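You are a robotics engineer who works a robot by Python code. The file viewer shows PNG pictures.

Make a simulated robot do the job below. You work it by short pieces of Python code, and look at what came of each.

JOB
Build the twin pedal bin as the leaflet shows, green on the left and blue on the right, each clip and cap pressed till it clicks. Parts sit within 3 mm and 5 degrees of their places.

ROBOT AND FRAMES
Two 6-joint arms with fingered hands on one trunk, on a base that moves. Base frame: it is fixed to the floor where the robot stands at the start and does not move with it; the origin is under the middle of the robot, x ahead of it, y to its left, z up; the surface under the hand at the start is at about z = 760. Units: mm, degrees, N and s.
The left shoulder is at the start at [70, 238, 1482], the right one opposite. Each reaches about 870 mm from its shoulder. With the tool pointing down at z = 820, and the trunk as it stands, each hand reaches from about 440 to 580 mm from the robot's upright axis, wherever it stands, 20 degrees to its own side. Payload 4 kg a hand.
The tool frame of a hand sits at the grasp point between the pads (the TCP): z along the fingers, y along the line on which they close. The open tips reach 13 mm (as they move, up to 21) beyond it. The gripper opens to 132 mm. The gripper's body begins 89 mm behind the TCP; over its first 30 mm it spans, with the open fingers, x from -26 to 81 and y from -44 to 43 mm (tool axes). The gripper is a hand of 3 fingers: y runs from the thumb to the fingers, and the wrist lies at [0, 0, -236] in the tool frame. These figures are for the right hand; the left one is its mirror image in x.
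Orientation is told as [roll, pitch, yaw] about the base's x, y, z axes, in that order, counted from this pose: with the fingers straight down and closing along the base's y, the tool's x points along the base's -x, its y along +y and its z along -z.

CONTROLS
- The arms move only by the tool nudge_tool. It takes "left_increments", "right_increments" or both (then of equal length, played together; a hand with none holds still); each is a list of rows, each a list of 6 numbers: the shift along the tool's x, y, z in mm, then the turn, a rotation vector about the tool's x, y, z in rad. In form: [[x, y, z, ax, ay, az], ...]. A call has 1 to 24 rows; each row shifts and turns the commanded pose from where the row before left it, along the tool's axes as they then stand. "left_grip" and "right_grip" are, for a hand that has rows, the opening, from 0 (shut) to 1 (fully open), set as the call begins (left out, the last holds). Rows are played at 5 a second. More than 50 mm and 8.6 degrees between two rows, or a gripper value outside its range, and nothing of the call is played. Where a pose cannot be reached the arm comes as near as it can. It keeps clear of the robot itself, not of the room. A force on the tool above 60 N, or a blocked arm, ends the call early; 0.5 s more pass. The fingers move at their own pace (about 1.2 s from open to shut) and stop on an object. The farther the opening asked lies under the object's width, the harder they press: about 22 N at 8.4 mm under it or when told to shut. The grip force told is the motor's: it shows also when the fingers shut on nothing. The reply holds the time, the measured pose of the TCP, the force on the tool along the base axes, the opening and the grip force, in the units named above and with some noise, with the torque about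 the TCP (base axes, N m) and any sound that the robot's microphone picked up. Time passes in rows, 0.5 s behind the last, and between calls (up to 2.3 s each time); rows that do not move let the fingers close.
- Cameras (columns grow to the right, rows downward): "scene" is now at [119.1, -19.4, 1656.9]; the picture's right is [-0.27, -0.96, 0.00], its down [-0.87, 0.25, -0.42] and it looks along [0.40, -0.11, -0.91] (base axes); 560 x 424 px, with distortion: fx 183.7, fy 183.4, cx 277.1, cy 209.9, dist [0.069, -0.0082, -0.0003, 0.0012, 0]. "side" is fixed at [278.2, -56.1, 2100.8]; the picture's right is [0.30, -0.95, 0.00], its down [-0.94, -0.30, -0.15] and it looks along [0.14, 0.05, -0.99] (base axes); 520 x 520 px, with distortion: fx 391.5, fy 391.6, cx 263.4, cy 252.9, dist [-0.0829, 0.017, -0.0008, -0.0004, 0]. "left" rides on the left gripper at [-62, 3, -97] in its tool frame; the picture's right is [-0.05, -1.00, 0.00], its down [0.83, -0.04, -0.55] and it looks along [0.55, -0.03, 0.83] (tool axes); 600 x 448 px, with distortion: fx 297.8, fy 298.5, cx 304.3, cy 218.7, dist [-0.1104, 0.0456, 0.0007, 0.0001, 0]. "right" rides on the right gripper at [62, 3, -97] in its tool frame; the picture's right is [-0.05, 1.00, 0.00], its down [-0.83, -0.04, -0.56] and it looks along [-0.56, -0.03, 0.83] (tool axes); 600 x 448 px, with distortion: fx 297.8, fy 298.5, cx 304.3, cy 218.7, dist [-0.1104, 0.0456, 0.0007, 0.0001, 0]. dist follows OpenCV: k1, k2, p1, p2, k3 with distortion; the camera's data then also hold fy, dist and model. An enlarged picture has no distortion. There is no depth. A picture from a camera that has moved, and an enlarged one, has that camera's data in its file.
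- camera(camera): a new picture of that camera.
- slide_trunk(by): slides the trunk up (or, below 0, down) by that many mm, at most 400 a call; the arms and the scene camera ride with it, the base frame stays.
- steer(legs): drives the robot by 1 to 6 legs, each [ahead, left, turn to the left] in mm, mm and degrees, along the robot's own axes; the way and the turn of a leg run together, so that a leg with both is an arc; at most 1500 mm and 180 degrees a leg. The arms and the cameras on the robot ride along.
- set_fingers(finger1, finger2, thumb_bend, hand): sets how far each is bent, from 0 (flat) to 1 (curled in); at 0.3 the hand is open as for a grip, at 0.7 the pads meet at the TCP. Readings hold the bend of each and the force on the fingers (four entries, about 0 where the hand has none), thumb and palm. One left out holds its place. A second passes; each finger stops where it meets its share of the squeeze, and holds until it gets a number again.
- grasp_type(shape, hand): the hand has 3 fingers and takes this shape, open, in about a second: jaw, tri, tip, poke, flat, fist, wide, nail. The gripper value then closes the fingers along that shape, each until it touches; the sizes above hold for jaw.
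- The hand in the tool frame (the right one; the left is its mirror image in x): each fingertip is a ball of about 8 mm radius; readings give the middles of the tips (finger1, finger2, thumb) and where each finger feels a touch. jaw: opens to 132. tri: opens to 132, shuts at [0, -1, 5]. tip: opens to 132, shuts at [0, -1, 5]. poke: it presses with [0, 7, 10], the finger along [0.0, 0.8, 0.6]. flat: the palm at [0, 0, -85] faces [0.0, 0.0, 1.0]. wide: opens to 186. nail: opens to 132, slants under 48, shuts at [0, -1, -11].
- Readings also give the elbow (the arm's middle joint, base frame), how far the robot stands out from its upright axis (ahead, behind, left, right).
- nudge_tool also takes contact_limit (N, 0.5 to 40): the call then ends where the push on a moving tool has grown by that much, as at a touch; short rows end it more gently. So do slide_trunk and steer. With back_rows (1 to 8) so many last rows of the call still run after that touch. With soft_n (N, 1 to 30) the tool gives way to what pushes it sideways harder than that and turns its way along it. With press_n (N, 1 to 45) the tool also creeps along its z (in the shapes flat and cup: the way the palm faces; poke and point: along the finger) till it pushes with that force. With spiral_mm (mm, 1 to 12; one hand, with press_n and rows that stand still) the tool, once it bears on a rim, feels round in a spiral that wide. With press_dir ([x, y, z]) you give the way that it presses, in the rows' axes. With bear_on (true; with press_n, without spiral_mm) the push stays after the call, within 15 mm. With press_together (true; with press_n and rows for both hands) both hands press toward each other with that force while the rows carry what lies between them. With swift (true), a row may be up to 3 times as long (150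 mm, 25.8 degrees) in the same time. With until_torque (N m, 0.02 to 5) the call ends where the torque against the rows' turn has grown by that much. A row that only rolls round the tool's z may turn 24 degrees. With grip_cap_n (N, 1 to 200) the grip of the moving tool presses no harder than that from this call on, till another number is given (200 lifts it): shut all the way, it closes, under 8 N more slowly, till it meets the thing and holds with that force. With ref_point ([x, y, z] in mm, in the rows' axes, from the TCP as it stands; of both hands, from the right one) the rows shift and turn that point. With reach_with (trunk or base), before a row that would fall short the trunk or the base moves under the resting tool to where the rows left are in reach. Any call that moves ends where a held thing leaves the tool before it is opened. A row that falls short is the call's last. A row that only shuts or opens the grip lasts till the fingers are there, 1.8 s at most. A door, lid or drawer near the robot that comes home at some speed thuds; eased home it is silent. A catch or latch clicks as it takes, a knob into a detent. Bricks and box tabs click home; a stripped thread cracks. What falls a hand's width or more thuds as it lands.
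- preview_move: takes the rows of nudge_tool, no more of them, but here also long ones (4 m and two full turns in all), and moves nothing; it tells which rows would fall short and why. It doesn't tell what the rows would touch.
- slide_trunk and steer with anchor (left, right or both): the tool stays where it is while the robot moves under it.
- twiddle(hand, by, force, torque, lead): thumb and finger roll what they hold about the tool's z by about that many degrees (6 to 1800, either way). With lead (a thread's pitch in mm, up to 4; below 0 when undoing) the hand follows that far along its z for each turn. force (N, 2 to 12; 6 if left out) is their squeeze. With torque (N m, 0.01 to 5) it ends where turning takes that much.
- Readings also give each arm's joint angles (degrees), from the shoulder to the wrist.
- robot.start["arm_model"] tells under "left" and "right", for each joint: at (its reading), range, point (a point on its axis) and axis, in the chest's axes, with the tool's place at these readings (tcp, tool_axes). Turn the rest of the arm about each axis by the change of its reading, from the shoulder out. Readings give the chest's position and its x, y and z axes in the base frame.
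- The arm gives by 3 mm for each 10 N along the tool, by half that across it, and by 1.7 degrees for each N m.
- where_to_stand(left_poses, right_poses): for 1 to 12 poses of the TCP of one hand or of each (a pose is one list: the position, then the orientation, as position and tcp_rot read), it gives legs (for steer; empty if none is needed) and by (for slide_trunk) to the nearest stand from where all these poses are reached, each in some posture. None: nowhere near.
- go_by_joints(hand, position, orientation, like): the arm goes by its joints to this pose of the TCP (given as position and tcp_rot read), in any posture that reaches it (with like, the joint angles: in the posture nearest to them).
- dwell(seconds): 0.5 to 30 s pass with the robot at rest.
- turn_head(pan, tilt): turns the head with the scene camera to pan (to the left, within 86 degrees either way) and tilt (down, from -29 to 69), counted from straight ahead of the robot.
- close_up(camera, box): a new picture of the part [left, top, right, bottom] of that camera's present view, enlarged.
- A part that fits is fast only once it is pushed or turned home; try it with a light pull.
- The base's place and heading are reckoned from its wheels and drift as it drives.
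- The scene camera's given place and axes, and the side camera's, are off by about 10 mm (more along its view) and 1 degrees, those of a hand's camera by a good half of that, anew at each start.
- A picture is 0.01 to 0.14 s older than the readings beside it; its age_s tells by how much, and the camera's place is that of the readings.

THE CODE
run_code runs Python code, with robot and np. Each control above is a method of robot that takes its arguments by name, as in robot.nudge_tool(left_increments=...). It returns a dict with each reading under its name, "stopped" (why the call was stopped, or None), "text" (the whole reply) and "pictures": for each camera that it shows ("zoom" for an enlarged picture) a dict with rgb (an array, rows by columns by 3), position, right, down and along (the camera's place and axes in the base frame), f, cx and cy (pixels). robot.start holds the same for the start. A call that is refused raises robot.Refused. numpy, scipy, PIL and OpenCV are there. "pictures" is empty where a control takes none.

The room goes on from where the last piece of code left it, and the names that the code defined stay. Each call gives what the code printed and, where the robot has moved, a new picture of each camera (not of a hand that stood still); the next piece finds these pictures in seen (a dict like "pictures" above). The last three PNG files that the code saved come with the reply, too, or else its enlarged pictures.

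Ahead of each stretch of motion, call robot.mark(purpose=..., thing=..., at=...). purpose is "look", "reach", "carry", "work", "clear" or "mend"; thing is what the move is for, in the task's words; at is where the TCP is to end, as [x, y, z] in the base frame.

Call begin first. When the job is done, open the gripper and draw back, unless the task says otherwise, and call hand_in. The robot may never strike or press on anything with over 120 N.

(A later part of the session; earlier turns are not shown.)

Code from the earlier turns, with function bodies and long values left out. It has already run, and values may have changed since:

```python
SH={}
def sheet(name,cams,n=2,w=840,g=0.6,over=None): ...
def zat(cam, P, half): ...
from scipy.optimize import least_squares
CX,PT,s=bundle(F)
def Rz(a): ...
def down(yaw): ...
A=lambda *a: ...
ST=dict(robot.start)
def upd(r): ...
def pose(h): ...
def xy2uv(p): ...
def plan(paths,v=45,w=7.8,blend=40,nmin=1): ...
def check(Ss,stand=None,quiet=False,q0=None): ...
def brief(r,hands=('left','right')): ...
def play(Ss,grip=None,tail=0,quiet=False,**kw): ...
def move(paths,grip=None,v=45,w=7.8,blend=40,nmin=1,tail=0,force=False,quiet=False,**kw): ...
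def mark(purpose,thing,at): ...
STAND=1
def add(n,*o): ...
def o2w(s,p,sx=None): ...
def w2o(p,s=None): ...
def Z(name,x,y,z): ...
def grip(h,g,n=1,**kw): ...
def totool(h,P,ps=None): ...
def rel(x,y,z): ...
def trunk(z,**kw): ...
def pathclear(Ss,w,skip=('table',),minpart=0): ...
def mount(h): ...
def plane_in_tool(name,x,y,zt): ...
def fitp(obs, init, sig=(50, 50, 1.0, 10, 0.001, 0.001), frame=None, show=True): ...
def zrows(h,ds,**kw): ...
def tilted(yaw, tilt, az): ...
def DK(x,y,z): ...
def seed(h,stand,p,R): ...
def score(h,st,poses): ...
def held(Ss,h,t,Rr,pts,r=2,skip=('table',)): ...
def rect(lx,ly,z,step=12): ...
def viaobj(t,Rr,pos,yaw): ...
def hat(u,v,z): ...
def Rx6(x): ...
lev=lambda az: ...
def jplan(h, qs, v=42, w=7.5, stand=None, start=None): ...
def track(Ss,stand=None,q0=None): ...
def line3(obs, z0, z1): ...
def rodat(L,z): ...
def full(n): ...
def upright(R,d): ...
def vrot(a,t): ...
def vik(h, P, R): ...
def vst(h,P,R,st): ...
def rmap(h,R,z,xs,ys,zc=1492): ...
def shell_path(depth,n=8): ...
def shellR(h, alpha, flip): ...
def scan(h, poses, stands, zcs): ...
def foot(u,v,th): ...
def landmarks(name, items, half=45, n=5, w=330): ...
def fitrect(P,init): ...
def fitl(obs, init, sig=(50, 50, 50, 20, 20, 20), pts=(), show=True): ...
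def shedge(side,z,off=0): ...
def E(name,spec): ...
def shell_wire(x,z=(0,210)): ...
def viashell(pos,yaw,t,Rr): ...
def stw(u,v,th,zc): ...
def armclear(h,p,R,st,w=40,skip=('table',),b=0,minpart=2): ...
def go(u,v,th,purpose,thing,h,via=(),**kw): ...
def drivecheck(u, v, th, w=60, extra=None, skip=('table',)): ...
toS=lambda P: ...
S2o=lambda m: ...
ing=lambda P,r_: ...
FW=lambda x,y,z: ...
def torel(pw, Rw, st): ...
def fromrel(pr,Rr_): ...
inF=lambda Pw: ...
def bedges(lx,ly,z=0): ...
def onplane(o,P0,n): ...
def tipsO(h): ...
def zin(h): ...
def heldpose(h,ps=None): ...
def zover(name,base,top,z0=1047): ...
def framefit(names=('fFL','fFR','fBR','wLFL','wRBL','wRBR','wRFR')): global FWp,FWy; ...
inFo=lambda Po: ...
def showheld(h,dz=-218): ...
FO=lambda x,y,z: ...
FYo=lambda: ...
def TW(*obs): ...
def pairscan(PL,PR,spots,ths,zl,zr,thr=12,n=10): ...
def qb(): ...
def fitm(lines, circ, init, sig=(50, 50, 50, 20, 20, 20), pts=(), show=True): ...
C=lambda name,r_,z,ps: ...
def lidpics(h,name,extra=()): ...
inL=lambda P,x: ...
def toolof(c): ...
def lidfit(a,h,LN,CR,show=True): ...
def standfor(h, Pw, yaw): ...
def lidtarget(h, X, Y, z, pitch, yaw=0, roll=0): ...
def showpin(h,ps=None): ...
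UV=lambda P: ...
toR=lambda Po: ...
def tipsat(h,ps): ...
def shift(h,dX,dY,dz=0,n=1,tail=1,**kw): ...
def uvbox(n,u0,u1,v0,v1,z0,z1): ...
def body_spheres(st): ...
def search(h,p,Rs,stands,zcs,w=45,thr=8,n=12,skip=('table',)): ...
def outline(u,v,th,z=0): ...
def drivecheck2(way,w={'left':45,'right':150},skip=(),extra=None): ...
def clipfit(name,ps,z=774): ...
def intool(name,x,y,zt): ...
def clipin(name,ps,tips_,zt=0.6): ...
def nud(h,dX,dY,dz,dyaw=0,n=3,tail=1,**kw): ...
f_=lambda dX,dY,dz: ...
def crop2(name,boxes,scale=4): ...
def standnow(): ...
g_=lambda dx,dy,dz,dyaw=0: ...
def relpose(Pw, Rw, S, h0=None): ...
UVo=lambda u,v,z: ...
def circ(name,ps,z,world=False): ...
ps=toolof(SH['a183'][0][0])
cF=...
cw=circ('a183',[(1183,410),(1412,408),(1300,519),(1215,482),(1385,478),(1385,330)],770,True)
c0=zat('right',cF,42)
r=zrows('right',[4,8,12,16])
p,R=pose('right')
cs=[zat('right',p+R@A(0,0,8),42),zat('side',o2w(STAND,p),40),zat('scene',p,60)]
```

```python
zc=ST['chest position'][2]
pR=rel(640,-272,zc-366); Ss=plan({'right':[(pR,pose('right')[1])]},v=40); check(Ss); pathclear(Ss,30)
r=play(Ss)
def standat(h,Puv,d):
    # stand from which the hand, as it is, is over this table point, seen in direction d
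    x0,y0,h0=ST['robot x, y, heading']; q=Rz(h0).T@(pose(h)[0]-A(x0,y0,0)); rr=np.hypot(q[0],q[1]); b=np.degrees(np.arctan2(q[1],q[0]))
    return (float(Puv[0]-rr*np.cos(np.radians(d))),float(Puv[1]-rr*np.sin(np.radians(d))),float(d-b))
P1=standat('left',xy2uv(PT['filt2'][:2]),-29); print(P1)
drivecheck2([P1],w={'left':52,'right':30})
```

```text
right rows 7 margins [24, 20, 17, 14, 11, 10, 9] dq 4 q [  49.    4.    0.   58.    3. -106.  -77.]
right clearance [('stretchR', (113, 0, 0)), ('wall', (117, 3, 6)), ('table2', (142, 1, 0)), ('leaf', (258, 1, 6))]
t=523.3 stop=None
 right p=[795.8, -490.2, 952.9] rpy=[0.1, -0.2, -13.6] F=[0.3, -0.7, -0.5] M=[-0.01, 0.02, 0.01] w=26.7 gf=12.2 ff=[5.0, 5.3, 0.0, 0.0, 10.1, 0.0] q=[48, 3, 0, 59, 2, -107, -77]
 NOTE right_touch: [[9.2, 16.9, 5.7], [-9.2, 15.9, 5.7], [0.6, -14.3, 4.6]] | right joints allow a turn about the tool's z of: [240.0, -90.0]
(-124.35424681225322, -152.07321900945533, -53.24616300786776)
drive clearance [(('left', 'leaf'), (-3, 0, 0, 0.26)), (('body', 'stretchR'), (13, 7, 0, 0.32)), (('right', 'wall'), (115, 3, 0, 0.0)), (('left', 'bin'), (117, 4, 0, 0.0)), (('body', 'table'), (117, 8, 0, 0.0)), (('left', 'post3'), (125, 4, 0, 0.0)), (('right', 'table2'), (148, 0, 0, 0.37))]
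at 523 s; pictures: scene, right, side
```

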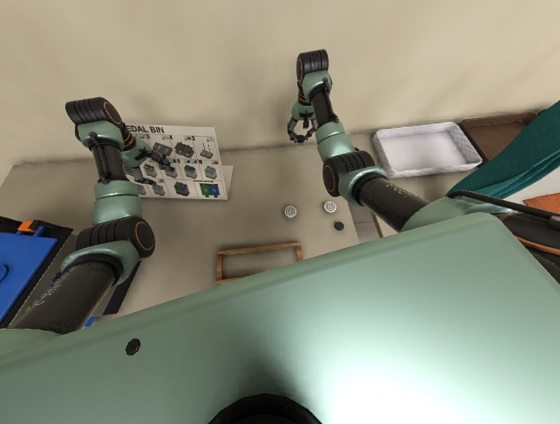

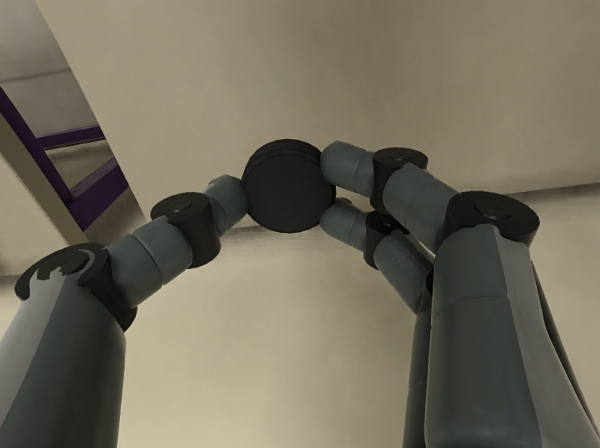

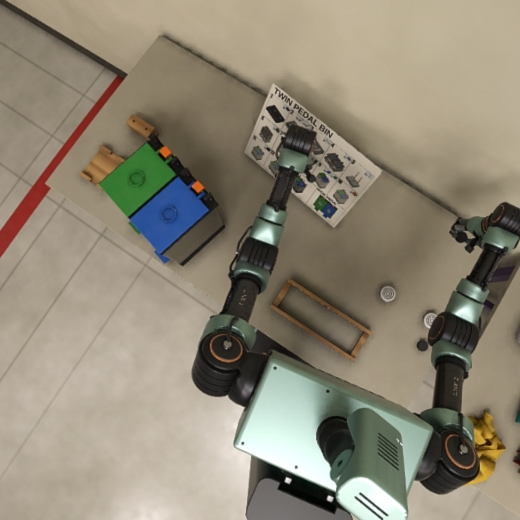

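```python
via=[(-30,-165,4)]
drivecheck2(via+[P1],w={'left':52,'right':30})
r=go(*P1,'reach','filter disc','left',via=via)
landmarks('a186',[('scene',n) for n in ['leafBR','leafTR','leafTL','leafb','cap1','cap2','filt2']]+[('left',n) for n in ['filt2','cap2']],n=5,w=330)
```

```text
drive clearance [(('left', 'leaf'), (38, 0, 0, 0.0)), (('body', 'stretchR'), (73, 7, 0, 0.0)), (('right', 'wall'), (115, 3, 0, 0.0)), (('left', 'bin'), (117, 4, 0, 0.0)), (('body', 'table'), (117, 8, 0, 0.0)), (('left', 'post3'), (125, 4, 0, 0.0)), (('right', 'table2'), (148, 0, 1, 0.37))]
legs [[-138.2, 59.3, -6.6], [-95.1, -28.7, -57.2]] -> [-85.7, -150.3, -60.3]
t=527.6 stop=None
 left p=[471.4, -549.7, 938.8] rpy=[0.1, -0.2, 175.2] F=[-0.2, -0.1, 0.0] M=[0.0, 0.01, -0.01] w=50.8 gf=0.1 ff=[0.0, 0.0, 0.1, 0.1, 0.1, 0.0] q=[43, 6, 0, 65, 5, -108, -37]
 right p=[1.2, -840.1, 952.5] rpy=[0.1, -0.1, -75.5] F=[-0.4, -1.0, -0.8] M=[0.04, 0.01, 0.01] w=26.7 gf=12.3 ff=[4.7, 5.4, 0.0, 0.1, 10.2, 0.0] q=[48, 3, 0, 59, 2, -107, -77]
 NOTE right_touch: [[9.2, 16.8, 5.5], [-8.8, 16.0, 5.8], [-0.4, -13.8, 5.2]]
stand uv [-127.4 -151.7] -51.48416364937283
out of view scene leafTR
out of view scene leafTL
at 528 s; pictures: scene, right, left, side, a.png
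```

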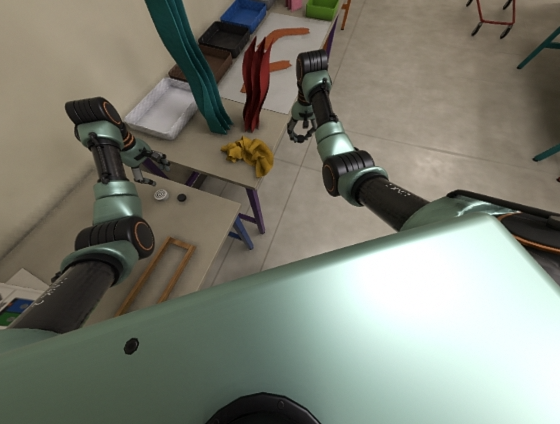

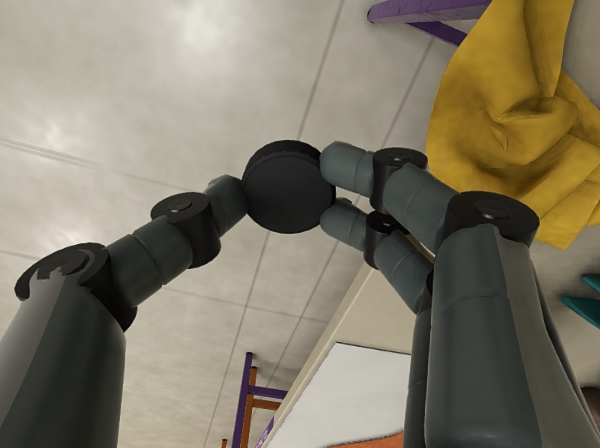

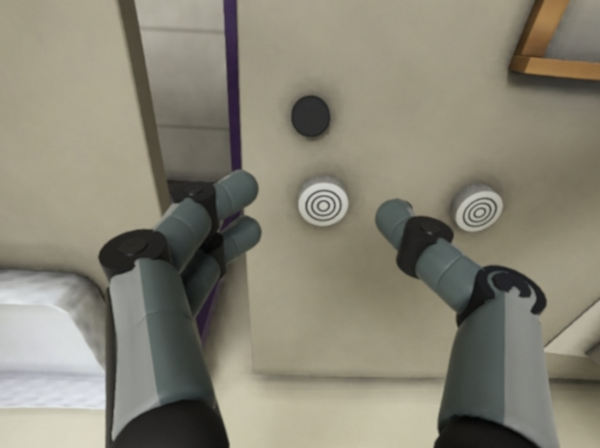

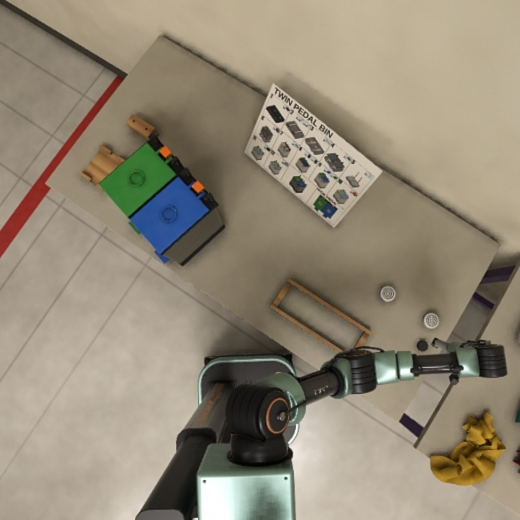

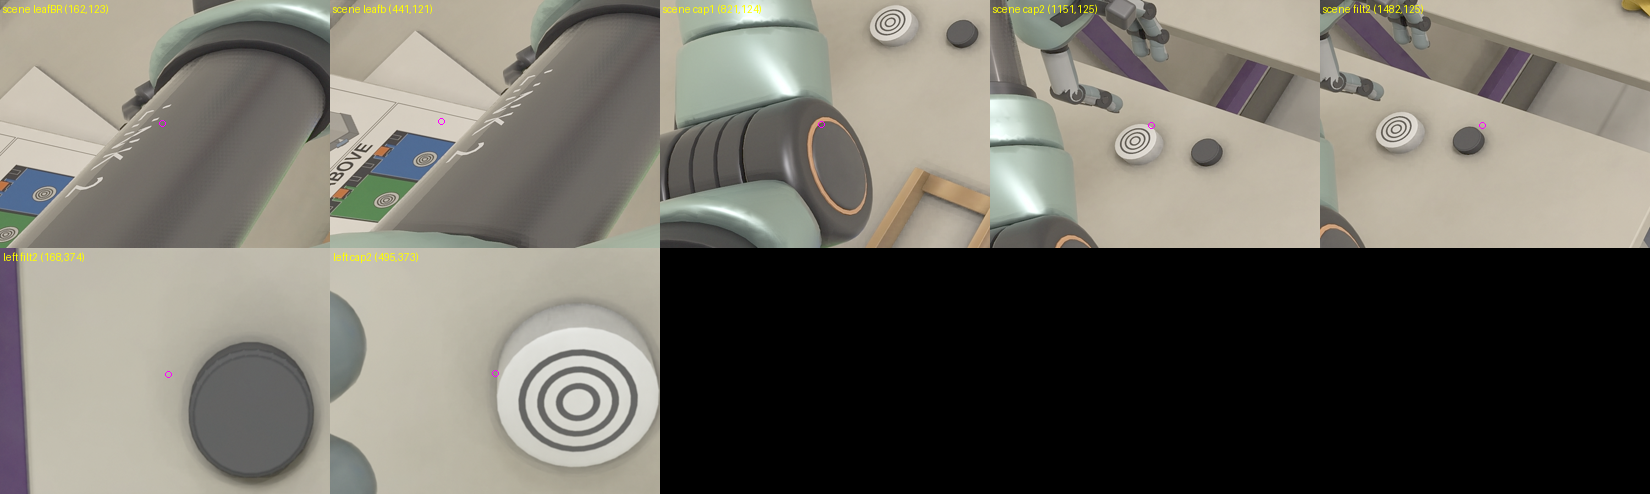

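```python
add('leafb',('a186',425,160)); add('leafg',('a186',386,200)); add('cap2',('a186',1135,140),('a186',578,402)); add('filt2',('a186',1468,139),('a186',251,414))
qb(); framefit(); print('stand',np.round(standnow(),1))
cF=circ('a186',[(189,412),(314,412),(251,478),(251,349),(207,457),(296,456),(205,370),(297,370)],770.5)
p,R=pose('right')
cs=[SH['a185'][0][0],zat('right',p+R@A(0,0,8),42),zat('scene',p,50)]
sheet('a',cs,3,600,g=0.45); SH['a187']=SH['a']; print(pose('left')[0])
```

```text
stand 19 [-73.5  37.   -9.1] rms 0.87 pose noise max [0.4 0.5 0.9 0.1 0.1 0.1]
 outlier ('leafBR', ('a142', 139, 516)) [1.3 3. ]
 outlier ('fFL', ('a142', 168, 199)) [-4.7  1.6]
frame [ 482.   339.4 1044.1] -28.797268616040363 res [ 0.  -0.5  0.1  0.1 -0.1  0.4  0.4  0.1 -0.7  0.3 -0.2  0.1  0.5 -0.5] z [1043.5 1043.4 1044.3 1044.5 1044.1 1044.1 1044.6]
stand [-122.6 -152.2  -53.7]
circle [ 471.3 -549.1] dia 35.6 res [-0.   0.1  0.4  0.  -0.3 -0.2  0.2 -0.2]
[ 471.4 -549.7  938.8]
at 528 s; pictures: a.png
```

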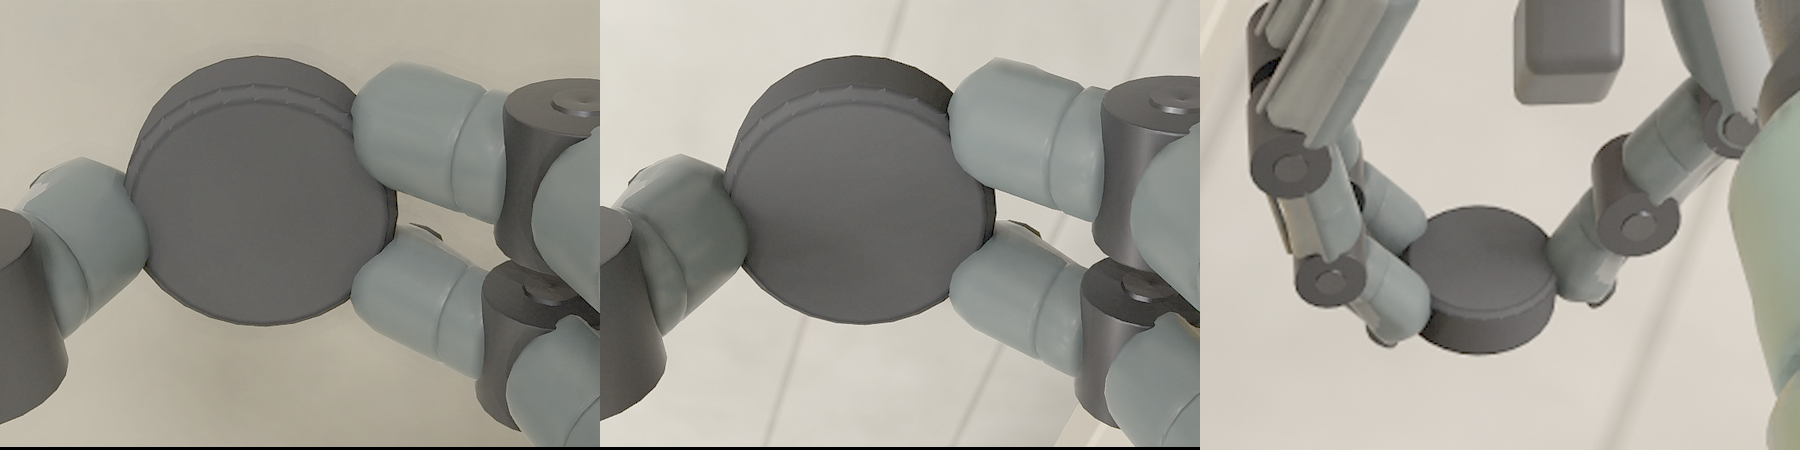

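```python
Rg=down(ST['left_tcp_rot'][2]); pg=A(cF[0],cF[1],794)-Rg@A(0.3,0.3,0)
Ss=plan({'left':[(pg,Rg)]},v=32); check(Ss)
mark('reach','filter disc',A(pg[0],pg[1],775))
r=play(Ss,tail=2)
cs=[zat('left',cF,42),zat('side',PT['filt2'],40)]
sheet('a',cs,2,800,g=0.5); SH['a188']=SH['a']
```

```text
left rows 7 margins [10, 14, 18, 21, 21, 19, 16] dq 7 q [ 46.   5.   0.  34.   3. -80. -38.]
t=529.6 stop=None
 left p=[470.1, -551.3, 791.3] rpy=[0.1, -0.2, 175.2] F=[0.4, -1.0, 0.2] M=[0.01, -0.02, 0.0] w=50.8 gf=0.0 ff=[0.0, 0.0, 0.0, 0.1, 0.0, 0.0] q=[44, 5, 0, 36, 4, -80, -38]
 NOTE left_mean force: [0.1, 0.07, -0.61] | right_mean force: [0.19, 0.14, -0.04] | right_touch: [[8.8, 17.8, 5.0], [-8.8, 16.3, 6.6], [-0.2, -14.8, 4.3]] | left joints allow a turn about the tool's z of: [130.0, -210.0]
at 530 s; pictures: scene, left, side, a.png
```

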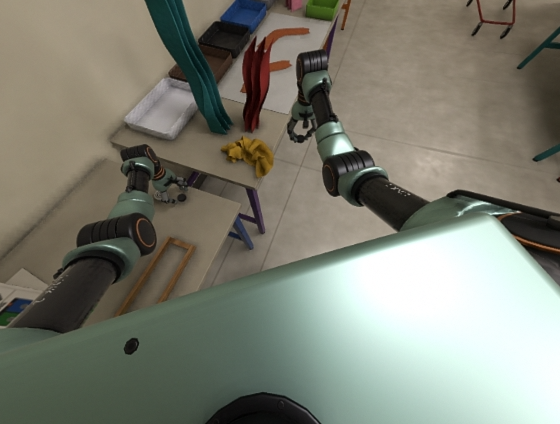

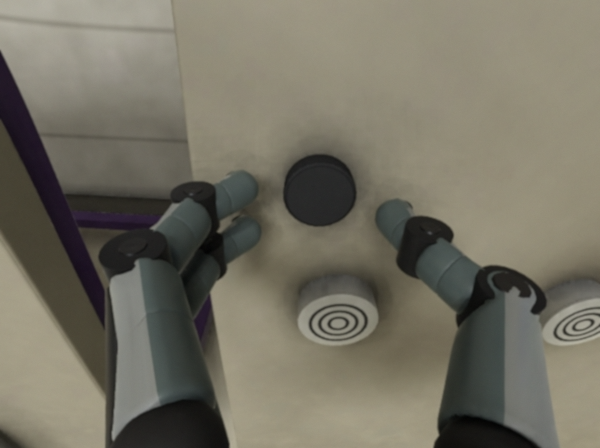

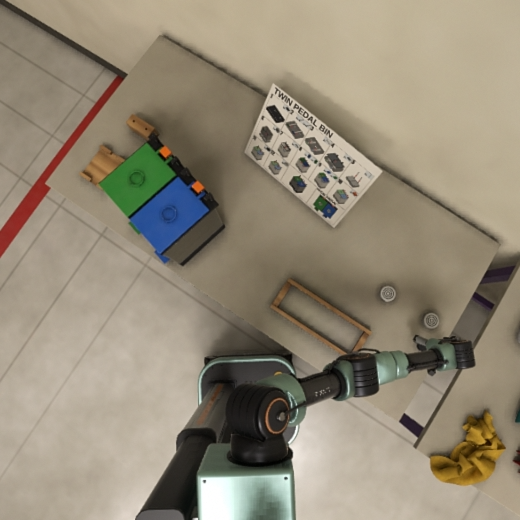

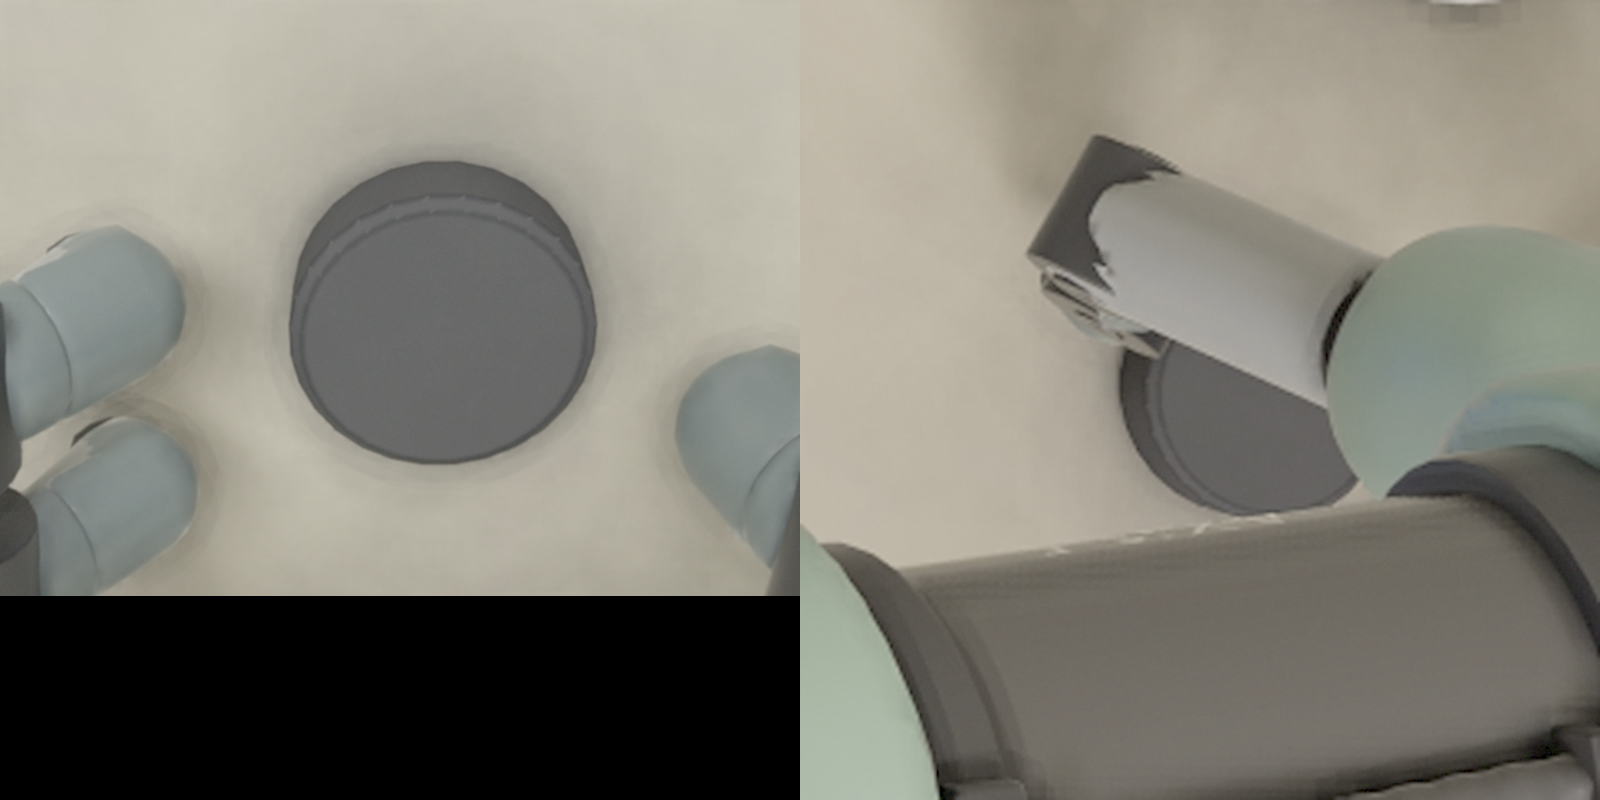

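```python
ps=toolof(SH['a188'][0][0])
cF=circ('a188',[(290,330),(597,325),(442,464),(430,197),(333,240),(558,238),(335,425),(550,422)],770.3); o_=totool('left',cF,ps); print(ps[0],o_)
dx=float(np.clip(o_[0]-0.3,-3,3)); dy=float(np.clip(o_[1]-0.8,-3,3)); dz=(ps[0][2]+pose('left')[0][2])/2-775.6
if abs(dx)<1.2 and abs(dy)<2:
    r=upd(robot.slide_trunk(by=-float(dz),contact_limit=3))
else:
    r=upd(robot.nudge_tool(left_increments=[[dx/4,dy/4,dz/4-0.3,0,0,0]]*4+[[0.]*6]*2,contact_limit=3))
brief(r,['left'])
cs=[zat('left',cF,42)]
sheet('a',cs,1,700,g=0.5); SH['a189']=SH['a']; print(toolof(cs[0])[0])
```

```text
circle [ 471.5 -549.2] dia 36.0 res [ 0.1  0.1  0.1 -0.1  0.  -0.  -0.2 -0. ]
[ 470.5 -551.6  792.9] [ 0.9 -2.5 22.6]
t=531.6 stop=None
 left p=[471.4, -547.2, 776.8] rpy=[0.1, -0.2, 175.2] F=[0.0, 0.1, -0.7] M=[-0.02, -0.02, -0.02] w=50.8 gf=0.0 ff=[0.0, 0.0, 0.0, 0.1, 0.1, 0.0] q=[45, 5, 0, 32, 4, -77, -39]
 NOTE left_mean force: [0.06, -0.24, 0.02] | right_mean force: [-0.12, -0.17, 0.13] | right_touch: [[9.0, 16.4, 4.8], [-8.7, 15.8, 6.3], [0.1, -13.7, 5.0]] | left joints allow a turn about the tool's z of: [130.0, -210.0]
[ 470.  -547.2  777.2]
at 532 s; pictures: scene, left, side, a.png
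```

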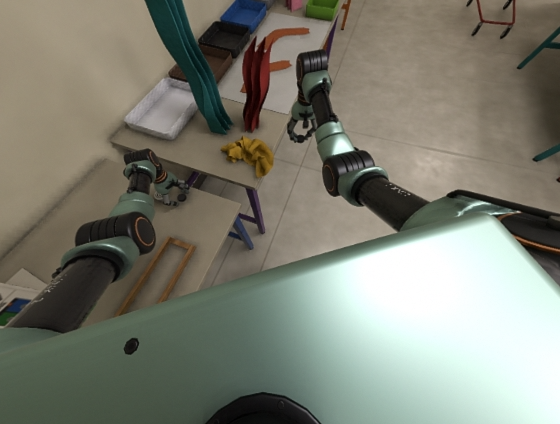

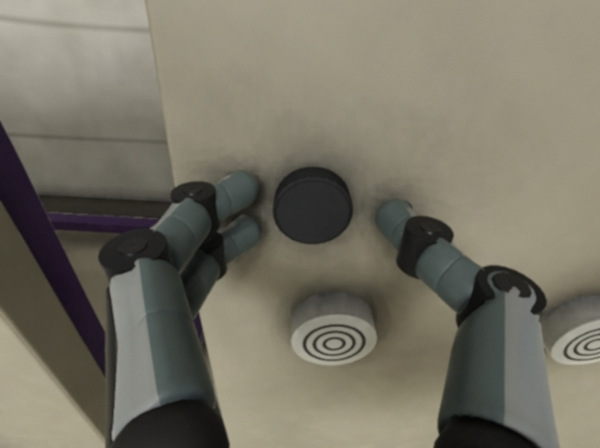

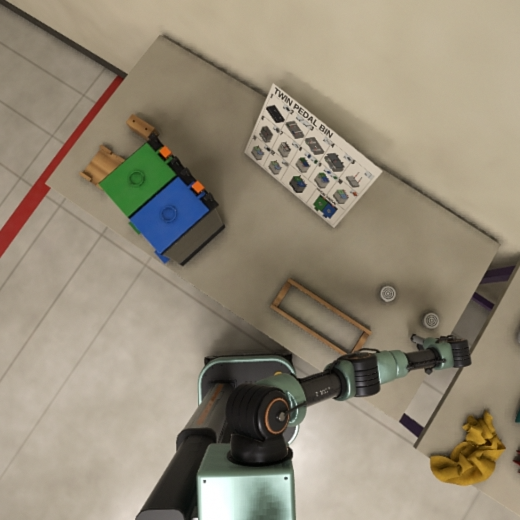

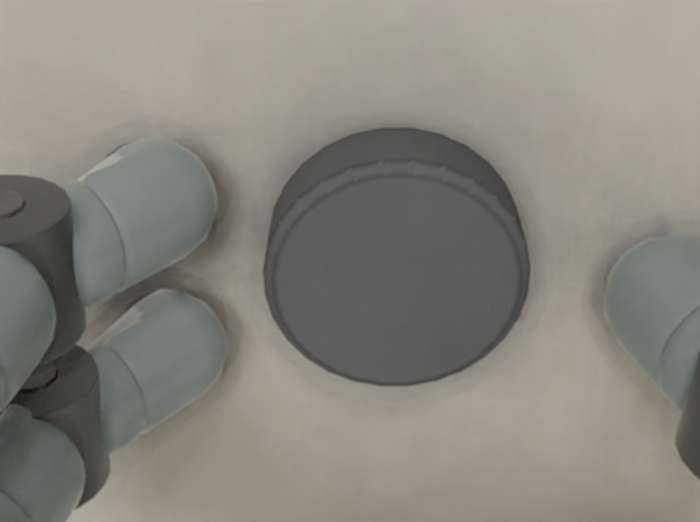

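```python
r=upd(robot.nudge_tool(left_increments=[[0.2,0.4,0.9,0,0,0]]*2+[[0.]*6]*2,contact_limit=3)); brief(r,['left'])
r=grip('left',0.0,n=3,grip_cap_n=12)
cs=[zat('left',cF,42)]
sheet('a',cs,1,700,g=0.5); SH['a190']=SH['a']; print(toolof(cs[0])[0])
```

```text
t=532.6 stop=None
 left p=[470.7, -547.8, 776.9] rpy=[0.1, -0.2, 175.2] F=[0.1, 0.9, -1.0] M=[0.01, -0.02, -0.02] w=50.8 gf=0.1 ff=[0.0, 0.0, 0.1, 0.1, 0.1, 0.0] q=[45, 5, 0, 32, 4, -77, -39]
 NOTE left_mean force: [0.1, 0.43, 0.12] | right_mean force: [-0.1, 0.31, 0.36] | right_touch: [[9.3, 16.9, 5.1], [-8.7, 16.4, 6.4], [-0.8, -13.7, 5.1]] | left joints allow a turn about the tool's z of: [130.0, -210.0]
t=534.4 stop=None
 left p=[470.4, -547.7, 776.8] rpy=[0.1, -0.2, 175.2] F=[0.0, 0.8, -0.5] M=[-0.02, 0.04, -0.01] w=26.1 gf=12.3 ff=[5.9, 5.6, 0.0, 0.0, 11.7, 0.0] q=[45, 5, 0, 32, 4, -77, -39]
 NOTE left_mean force: [0.08, -0.16, 0.21] | left_touch: [[-8.5, 16.3, 6.4], [8.0, 15.1, 6.2], [-0.2, -15.4, 5.7]] | right_mean force: [0.18, 0.06, 0.19] | right_touch: [[9.2, 17.8, 5.9], [-9.3, 15.6, 4.7], [0.1, -13.4, 4.6]] | left joints allow a turn about the tool's z of: [130.0, -210.0]
  tips [[-12.2, 20.9, 6.0], [12.6, 20.0, 5.2], [0.7, -21.2, 3.5]] bend [0.62, 0.63, 0.62]
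[ 471.2 -547.6  777.1]
at 534 s; pictures: scene, left, side, a.png
```

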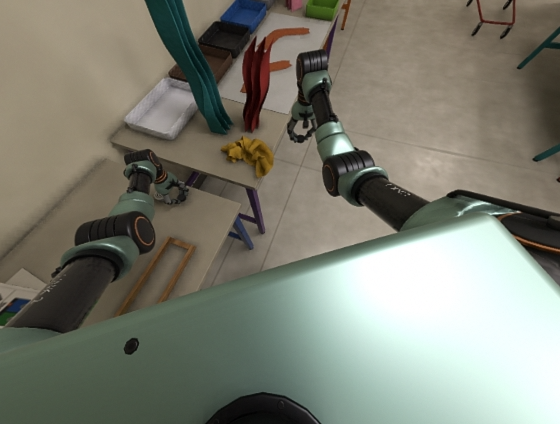

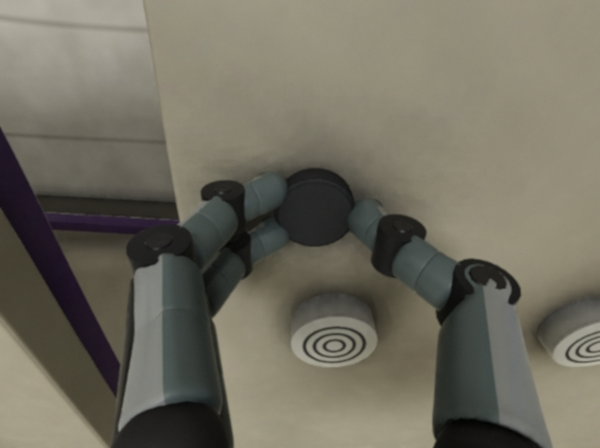

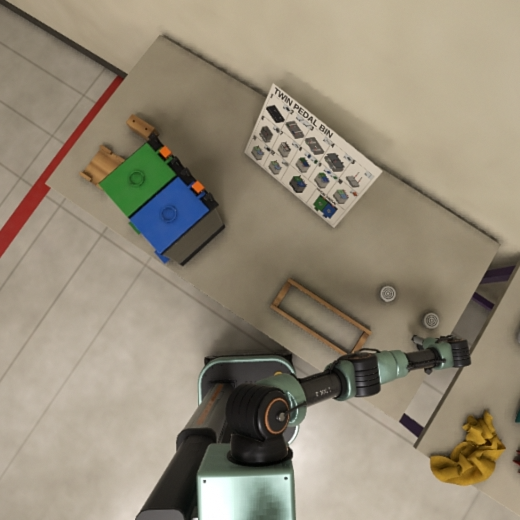

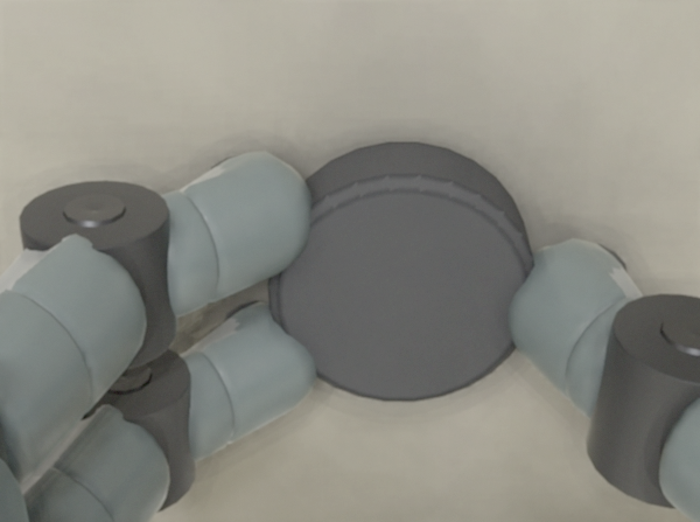

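```python
r=grip('left',33/186)
r=upd(robot.slide_trunk(by=-2.0,contact_limit=3)); brief(r,['left'])
r=grip('left',0.0,n=2,grip_cap_n=12)
cs=[zat('left',cF,42)]
sheet('a',cs,1,700,g=0.5); SH['a191']=SH['a']; print(toolof(cs[0])[0])
```

```text
t=535.5 stop=None
 left p=[470.5, -547.8, 776.8] rpy=[0.1, -0.2, 175.2] F=[-1.0, -0.3, 0.8] M=[-0.01, -0.01, 0.02] w=32.5 gf=0.1 ff=[0.0, 0.1, 0.0, 0.0, 0.1, 0.1] q=[45, 5, 0, 32, 4, -77, -39]
 NOTE left_mean force: [-0.01, -0.39, -0.09] | right_mean force: [0.11, -0.24, -0.1] | right_touch: [[8.9, 17.7, 5.7], [-9.1, 15.9, 6.2], [0.1, -14.4, 5.2]] | left joints allow a turn about the tool's z of: [130.0, -210.0]
  tips [[-12.8, 25.2, 4.9], [11.9, 24.8, 4.7], [0.6, -25.0, 3.7]] bend [0.6, 0.6, 0.6]
t=536.4 stop=None
 left p=[471.2, -547.3, 774.4] rpy=[0.1, -0.2, 175.2] F=[-0.2, -0.5, 1.0] M=[-0.05, -0.03, -0.02] w=32.6 gf=0.1 ff=[0.0, 0.5, 0.0, 0.1, 0.5, 0.0] q=[45, 5, 0, 31, 4, -76, -39]
 NOTE left_touch: [-, [13.2, 23.7, 14.8], [3.4, -28.5, 13.9]] | right_touch: [[9.4, 16.7, 5.4], [-8.6, 15.0, 6.4], [0.4, -14.5, 5.4]]
t=537.3 stop=None
 left p=[471.8, -547.5, 774.0] rpy=[0.1, -0.2, 175.2] F=[-1.1, -0.1, 1.8] M=[-0.03, 0.04, -0.02] w=27.5 gf=11.8 ff=[5.7, 4.3, 0.0, 0.1, 10.2, 0.0] q=[46, 5, 0, 30, 4, -76, -39]
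 NOTE left_mean force: [-0.05, 0.18, 1.55] | left_touch: [[-8.5, 16.5, 5.8], [7.9, 16.5, 5.5], [-0.1, -16.0, 5.5]] | right_mean force: [0.03, 0.07, -0.23] | right_touch: [[8.9, 17.0, 5.1], [-9.3, 15.8, 6.3], [0.1, -14.1, 5.2]] | left joints allow a turn about the tool's z of: [130.0, -210.0]
  tips [[-11.9, 22.4, 4.3], [11.8, 20.8, 5.4], [0.6, -22.7, 3.7]] bend [0.62, 0.63, 0.62]
[ 470.9 -546.9  774.5]
at 537 s; pictures: scene, side, a.png
```

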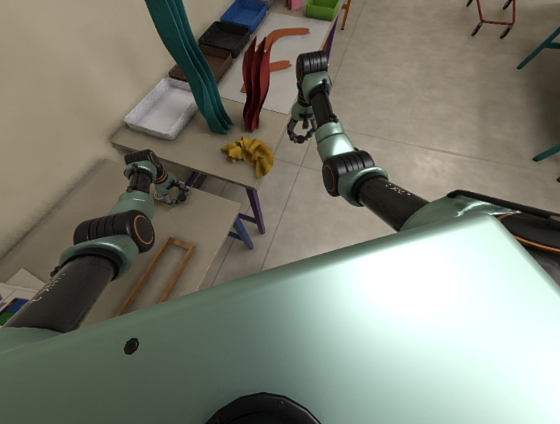

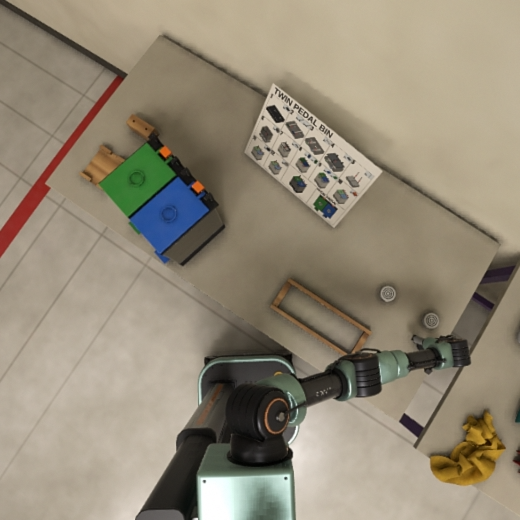

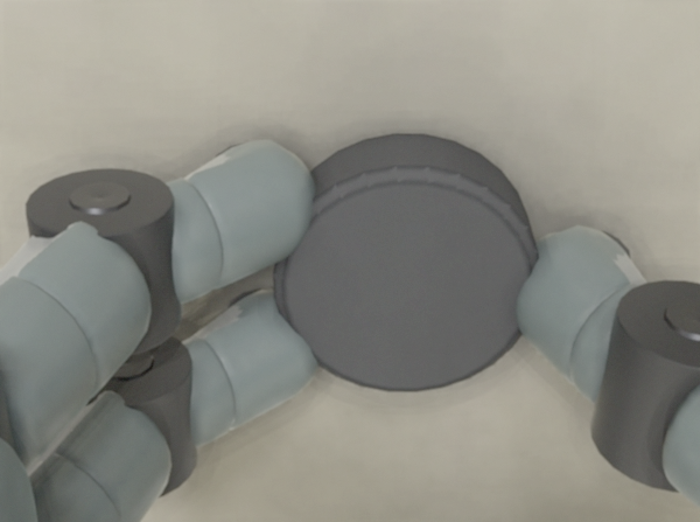

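```python
mark('carry','filter disc',FO(-7,69.8,1068))
p,R=pose('left'); zc=ST['chest position'][2]; pL=rel(636,275,zc-366)
r=move({'left':[(p+A(0,0,40),R),(pL,R)]},v=36)
trunk(1492); brief(ST)
p,R=pose('left'); pr,Rr_=pose('right')
cs=[zat('side',FW(-7,69.8,1055),30),zat('side',FW(-7,-69.8,1055),30),zat('left',p+R@A(0,0,8),42),zat('right',pr+Rr_@A(0,0,8),42)]
sheet('a',cs,2,800,g=0.5); SH['a192']=SH['a']
```

```text
t=539.8 stop=None
 left p=[465.7, -566.2, 953.2] rpy=[0.1, -0.2, 175.2] F=[0.0, 0.8, 0.3] M=[0.0, 0.02, 0.0] w=27.2 gf=12.2 ff=[5.7, 4.7, 0.1, 0.0, 10.4, 0.0] q=[46, 4, 0, 62, 3, -108, -36]
 NOTE left_touch: [[-9.5, 15.6, 6.1], [8.0, 16.6, 4.9], [0.0, -15.2, 3.7]] | right_touch: [[9.2, 16.6, 4.7], [-9.8, 16.8, 6.4], [0.0, -13.9, 5.4]] | left joints allow a turn about the tool's z of: [130.0, -200.0]
chest [-83.2, -153.3, 1491.0] None
t=542.5 stop=None
 left p=[465.8, -565.7, 1124.8] rpy=[0.1, -0.3, 175.2] F=[-0.6, -0.2, 1.6] M=[0.0, 0.01, 0.0] w=27.2 gf=11.9 ff=[5.7, 4.8, 0.0, 0.0, 10.4, 0.0] q=[47, 4, 0, 62, 3, -108, -37]
 right p=[2.9, -840.2, 1122.7] rpy=[0.1, -0.1, -75.5] F=[1.0, -0.7, 0.2] M=[0.01, 0.0, -0.01] w=27.0 gf=12.0 ff=[4.7, 6.3, 0.1, 0.0, 11.0, 0.0] q=[48, 3, 0, 59, 2, -107, -77]
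 NOTE left_touch: [[-8.9, 16.5, 5.7], [8.2, 16.0, 5.2], [1.5, -15.3, 5.3]] | right_touch: [[9.4, 17.4, 5.0], [-9.0, 16.4, 4.6], [0.1, -14.4, 3.9]]
at 542 s; pictures: scene, right, left, side, a.png
```

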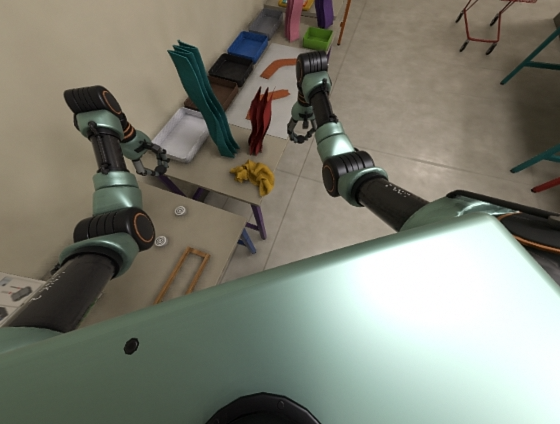

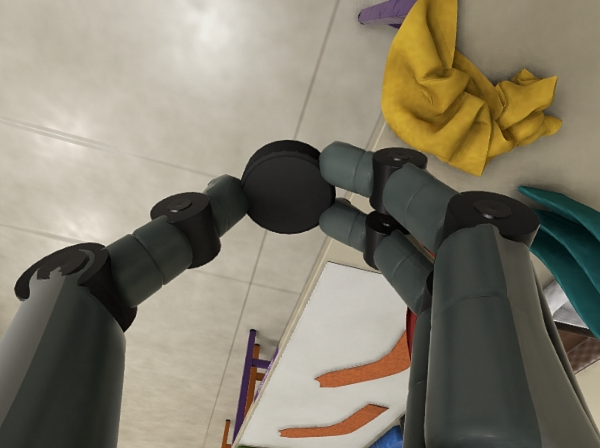

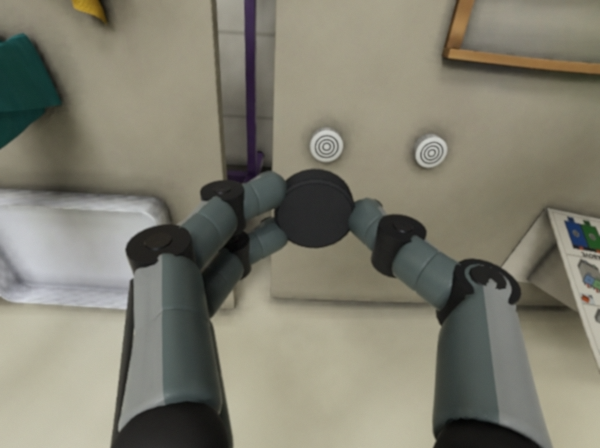

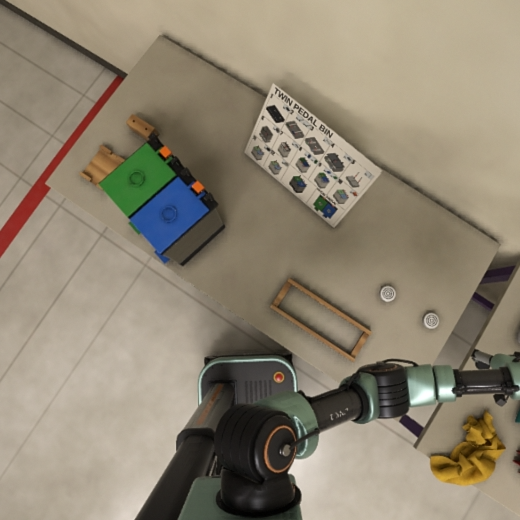

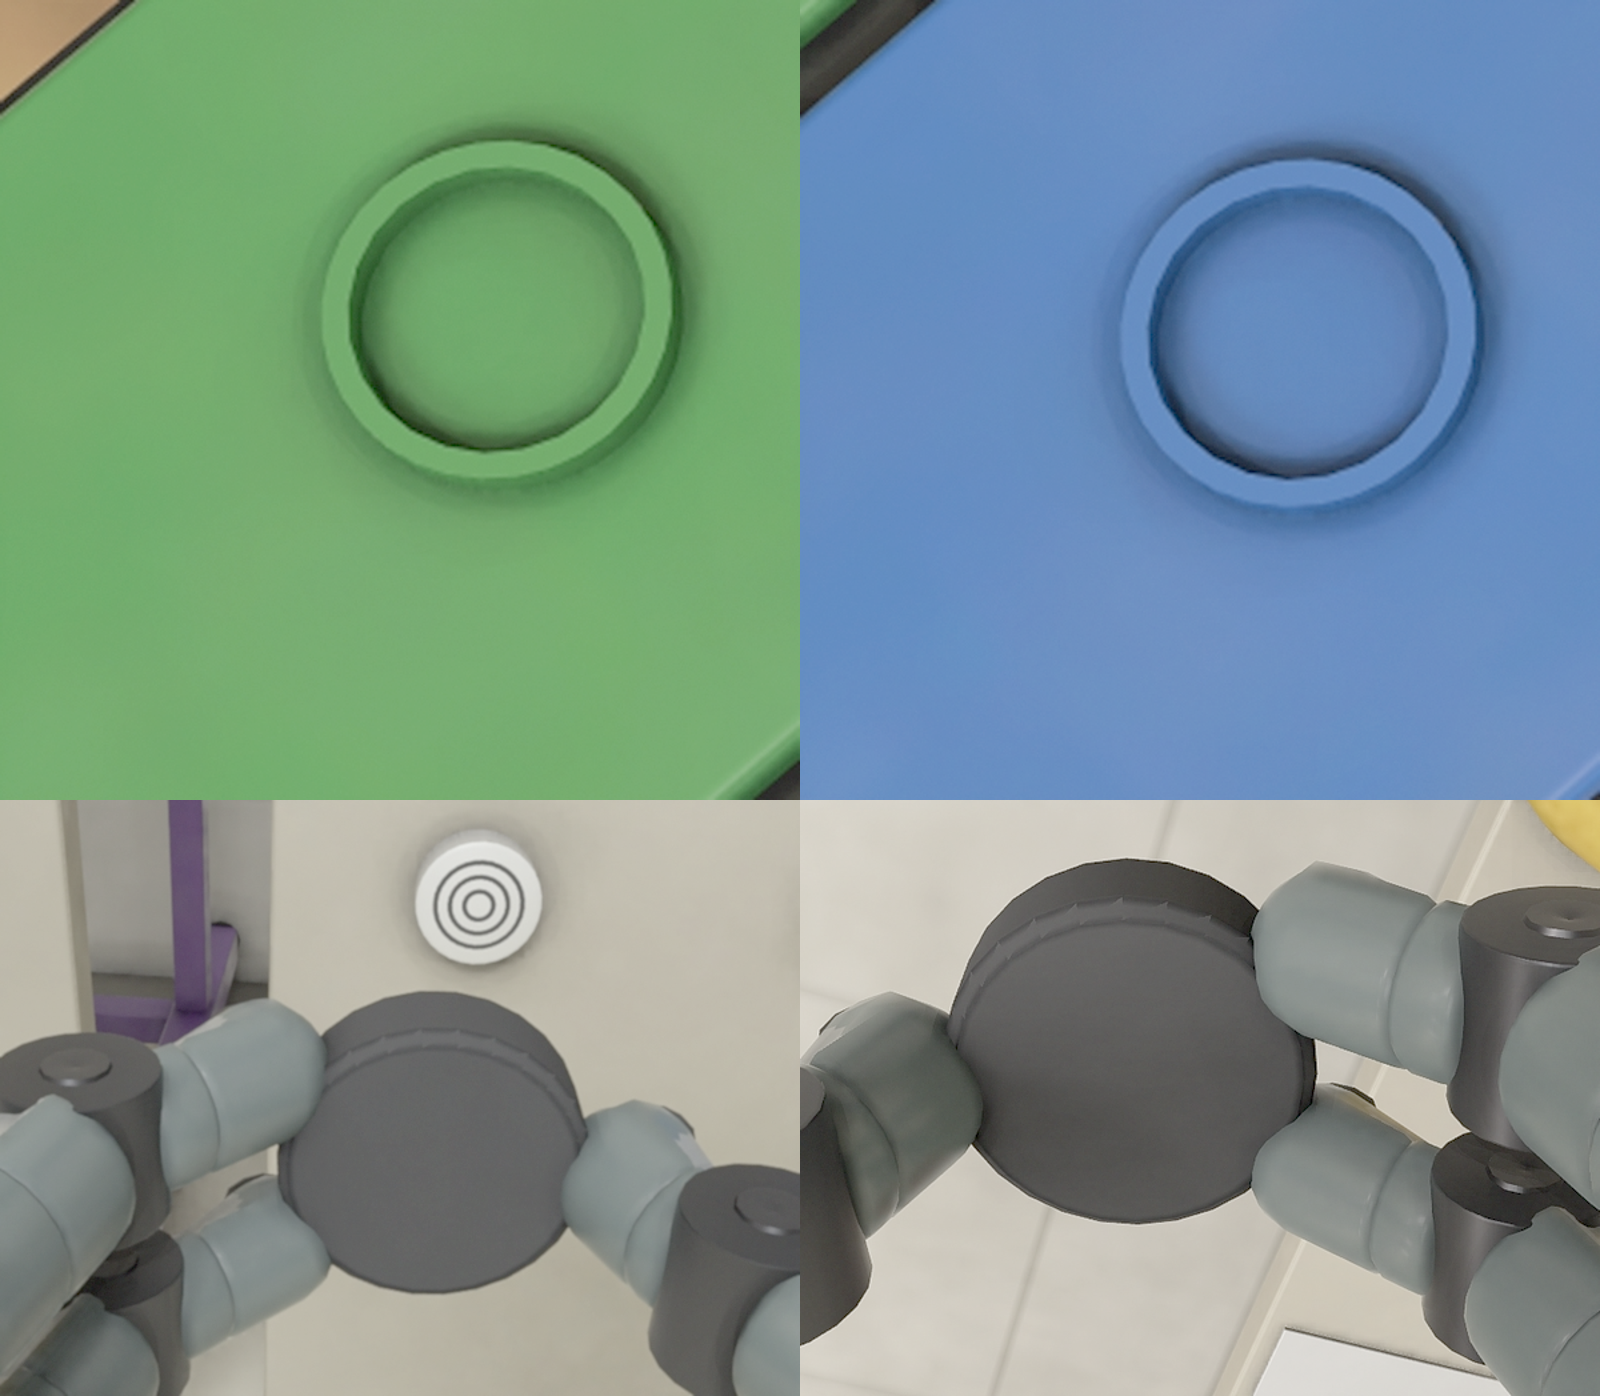

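```python
RG=circ('a192',[(322,315),(672,305),(503,141),(490,477),(374,190),(625,188),(618,428),(370,428)],1056,True); circ('a192',[(349,315),(645,305),(503,167),(490,451)],1056,True)
RB=circ('a192',[(1121,340),(1476,325),(1305,158),(1292,507),(1175,207),(1428,208),(1420,457),(1170,457)],1056,True); circ('a192',[(1149,340),(1448,325),(1305,186),(1292,479)],1056,True)
print(inF(RG),inF(RB),xy2uv(RG[:2]),xy2uv(RB[:2]))
def discin(name,ps,dia=35.7,z0=5.5):
    # centre of a held disc in the tool, its depth from the known diameter
    P=np.array([intool(name,x,y,z0)[:2] for x,y in ps]); s=least_squares(lambda x:np.linalg.norm(P-x[:2],axis=1)-x[2],[*P.mean(0),18])
    print(name,'in tool',np.round(s.x[:2],1),'dia %.1f'%(2*s.x[2]),'res',np.round(s.fun,1)); return np.r_[s.x[:2],z0]
dL=discin('a192',[(278,1165),(584,1125),(440,1293),(423,1027),(348,1052),(530,1055),(355,1272),(530,1262)],z0=4.3)
dR=discin('a192',[(952,1030),(1316,1068),(1135,1223),(1120,899),(1035,925),(1213,912),(1025,1190),(1230,1200)],z0=5.2)
Q1=standat('left',xy2uv(RG[:2]),50); print(Q1); drivecheck2([Q1],w={'left':28,'right':28})
Q1b=standat('left',xy2uv(RB[:2]),45); print(Q1b); drivecheck2([Q1b],w={'left':28,'right':28})
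```

```text
circle [507.6 405.1] dia 44.1 res [-0.  -0.1 -0.2 -0.   0.4 -0.1  0.3 -0.2]
circle [507.5 405.1] dia 37.2 res [ 0.  0. -0. -0.]
circle [440.1 282.4] dia 44.4 res [-0.2 -0.1 -0.1  0.1  0.3 -0.   0.1 -0.1]
circle [440.  282.3] dia 37.2 res [-0. -0.  0.  0.]
[  -9.2   69.9 1056. ] [  -9.3  -70.2 1056. ] [379.1 527.3] [347.3 390.9]
a192 in tool [0.5 0.8] dia 36.1 res [-0.  -0.2  0.3  0.2  0.  -0.1 -0.4  0.1]
a192 in tool [-0.3  2.2] dia 35.7 res [-0.  -0.2  0.1 -0.  -0.3  0.4  0.1 -0.1]
(-64.73691032456856, -1.5868555213988884, 26.68773539017426)
drive clearance [(('left', 'post2'), (17, 0, 0, 0.89)), (('left', 'post1'), (17, 0, 0, 0.89)), (('left', 'post3'), (51, 0, 0, 0.79)), (('left', 'bin'), (55, 0, 0, 0.84)), (('left', 'post0'), (77, 1, 0, 1.0)), (('right', 'leaf'), (165, 0, 0, 0.89)), (('body', 'stretchR'), (172, 7, 0, 0.47))]
(-140.93001184292626, -97.2899766360348, 21.68773539017426)
drive clearance [(('left', 'post3'), (17, 0, 0, 0.89)), (('left', 'bin'), (55, 0, 0, 0.89)), (('left', 'post2'), (66, 0, 0, 0.95)), (('body', 'stretchR'), (190, 7, 0, 0.58)), (('left', 'leaf'), (217, 0, 0, 0.47)), (('right', 'leaf'), (239, 0, 0, 1.0)), (('body', 'table'), (295, 8, 0, 0.0))]
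at 542 s; pictures: none, as the robot has not moved
```

```python
r=go(*Q1,'carry','filter disc','left')
landmarks('a193',[('scene',n) for n in ['fFL','fFR','fBR','leafBR','leafTR','leafTL','leafb','cap1']],n=4,w=400)
```

```text
legs [[22.9, 173.9, 80.4]] -> [-6.0, -3.7, 17.0]
t=546.5 stop=None
 left p=[521.0, 439.2, 1126.4] rpy=[-0.1, 0.3, -107.6] F=[0.6, -0.3, 0.1] M=[0.02, 0.01, -0.02] w=27.2 gf=12.5 ff=[6.5, 4.5, 0.0, 0.1, 10.5, 0.0] q=[46, 4, 0, 62, 3, -108, -37]
 right p=[682.9, -75.4, 1124.0] rpy=[0.2, -0.1, 1.8] F=[0.4, 0.2, -0.5] M=[-0.03, 0.0, -0.01] w=27.1 gf=12.2 ff=[4.4, 6.4, 0.0, 0.0, 10.7, 0.0] q=[48, 3, 0, 59, 2, -107, -77]
 NOTE left_touch: [[-8.8, 16.1, 4.6], [9.2, 15.8, 6.0], [-0.5, -14.6, 4.8]] | right_touch: [[9.9, 16.1, 5.3], [-9.5, 16.0, 4.5], [-0.6, -14.3, 5.4]]
stand uv [-60.3   2.6] 23.586413783443124
at 546 s; pictures: scene, right, left, side, a.png
```

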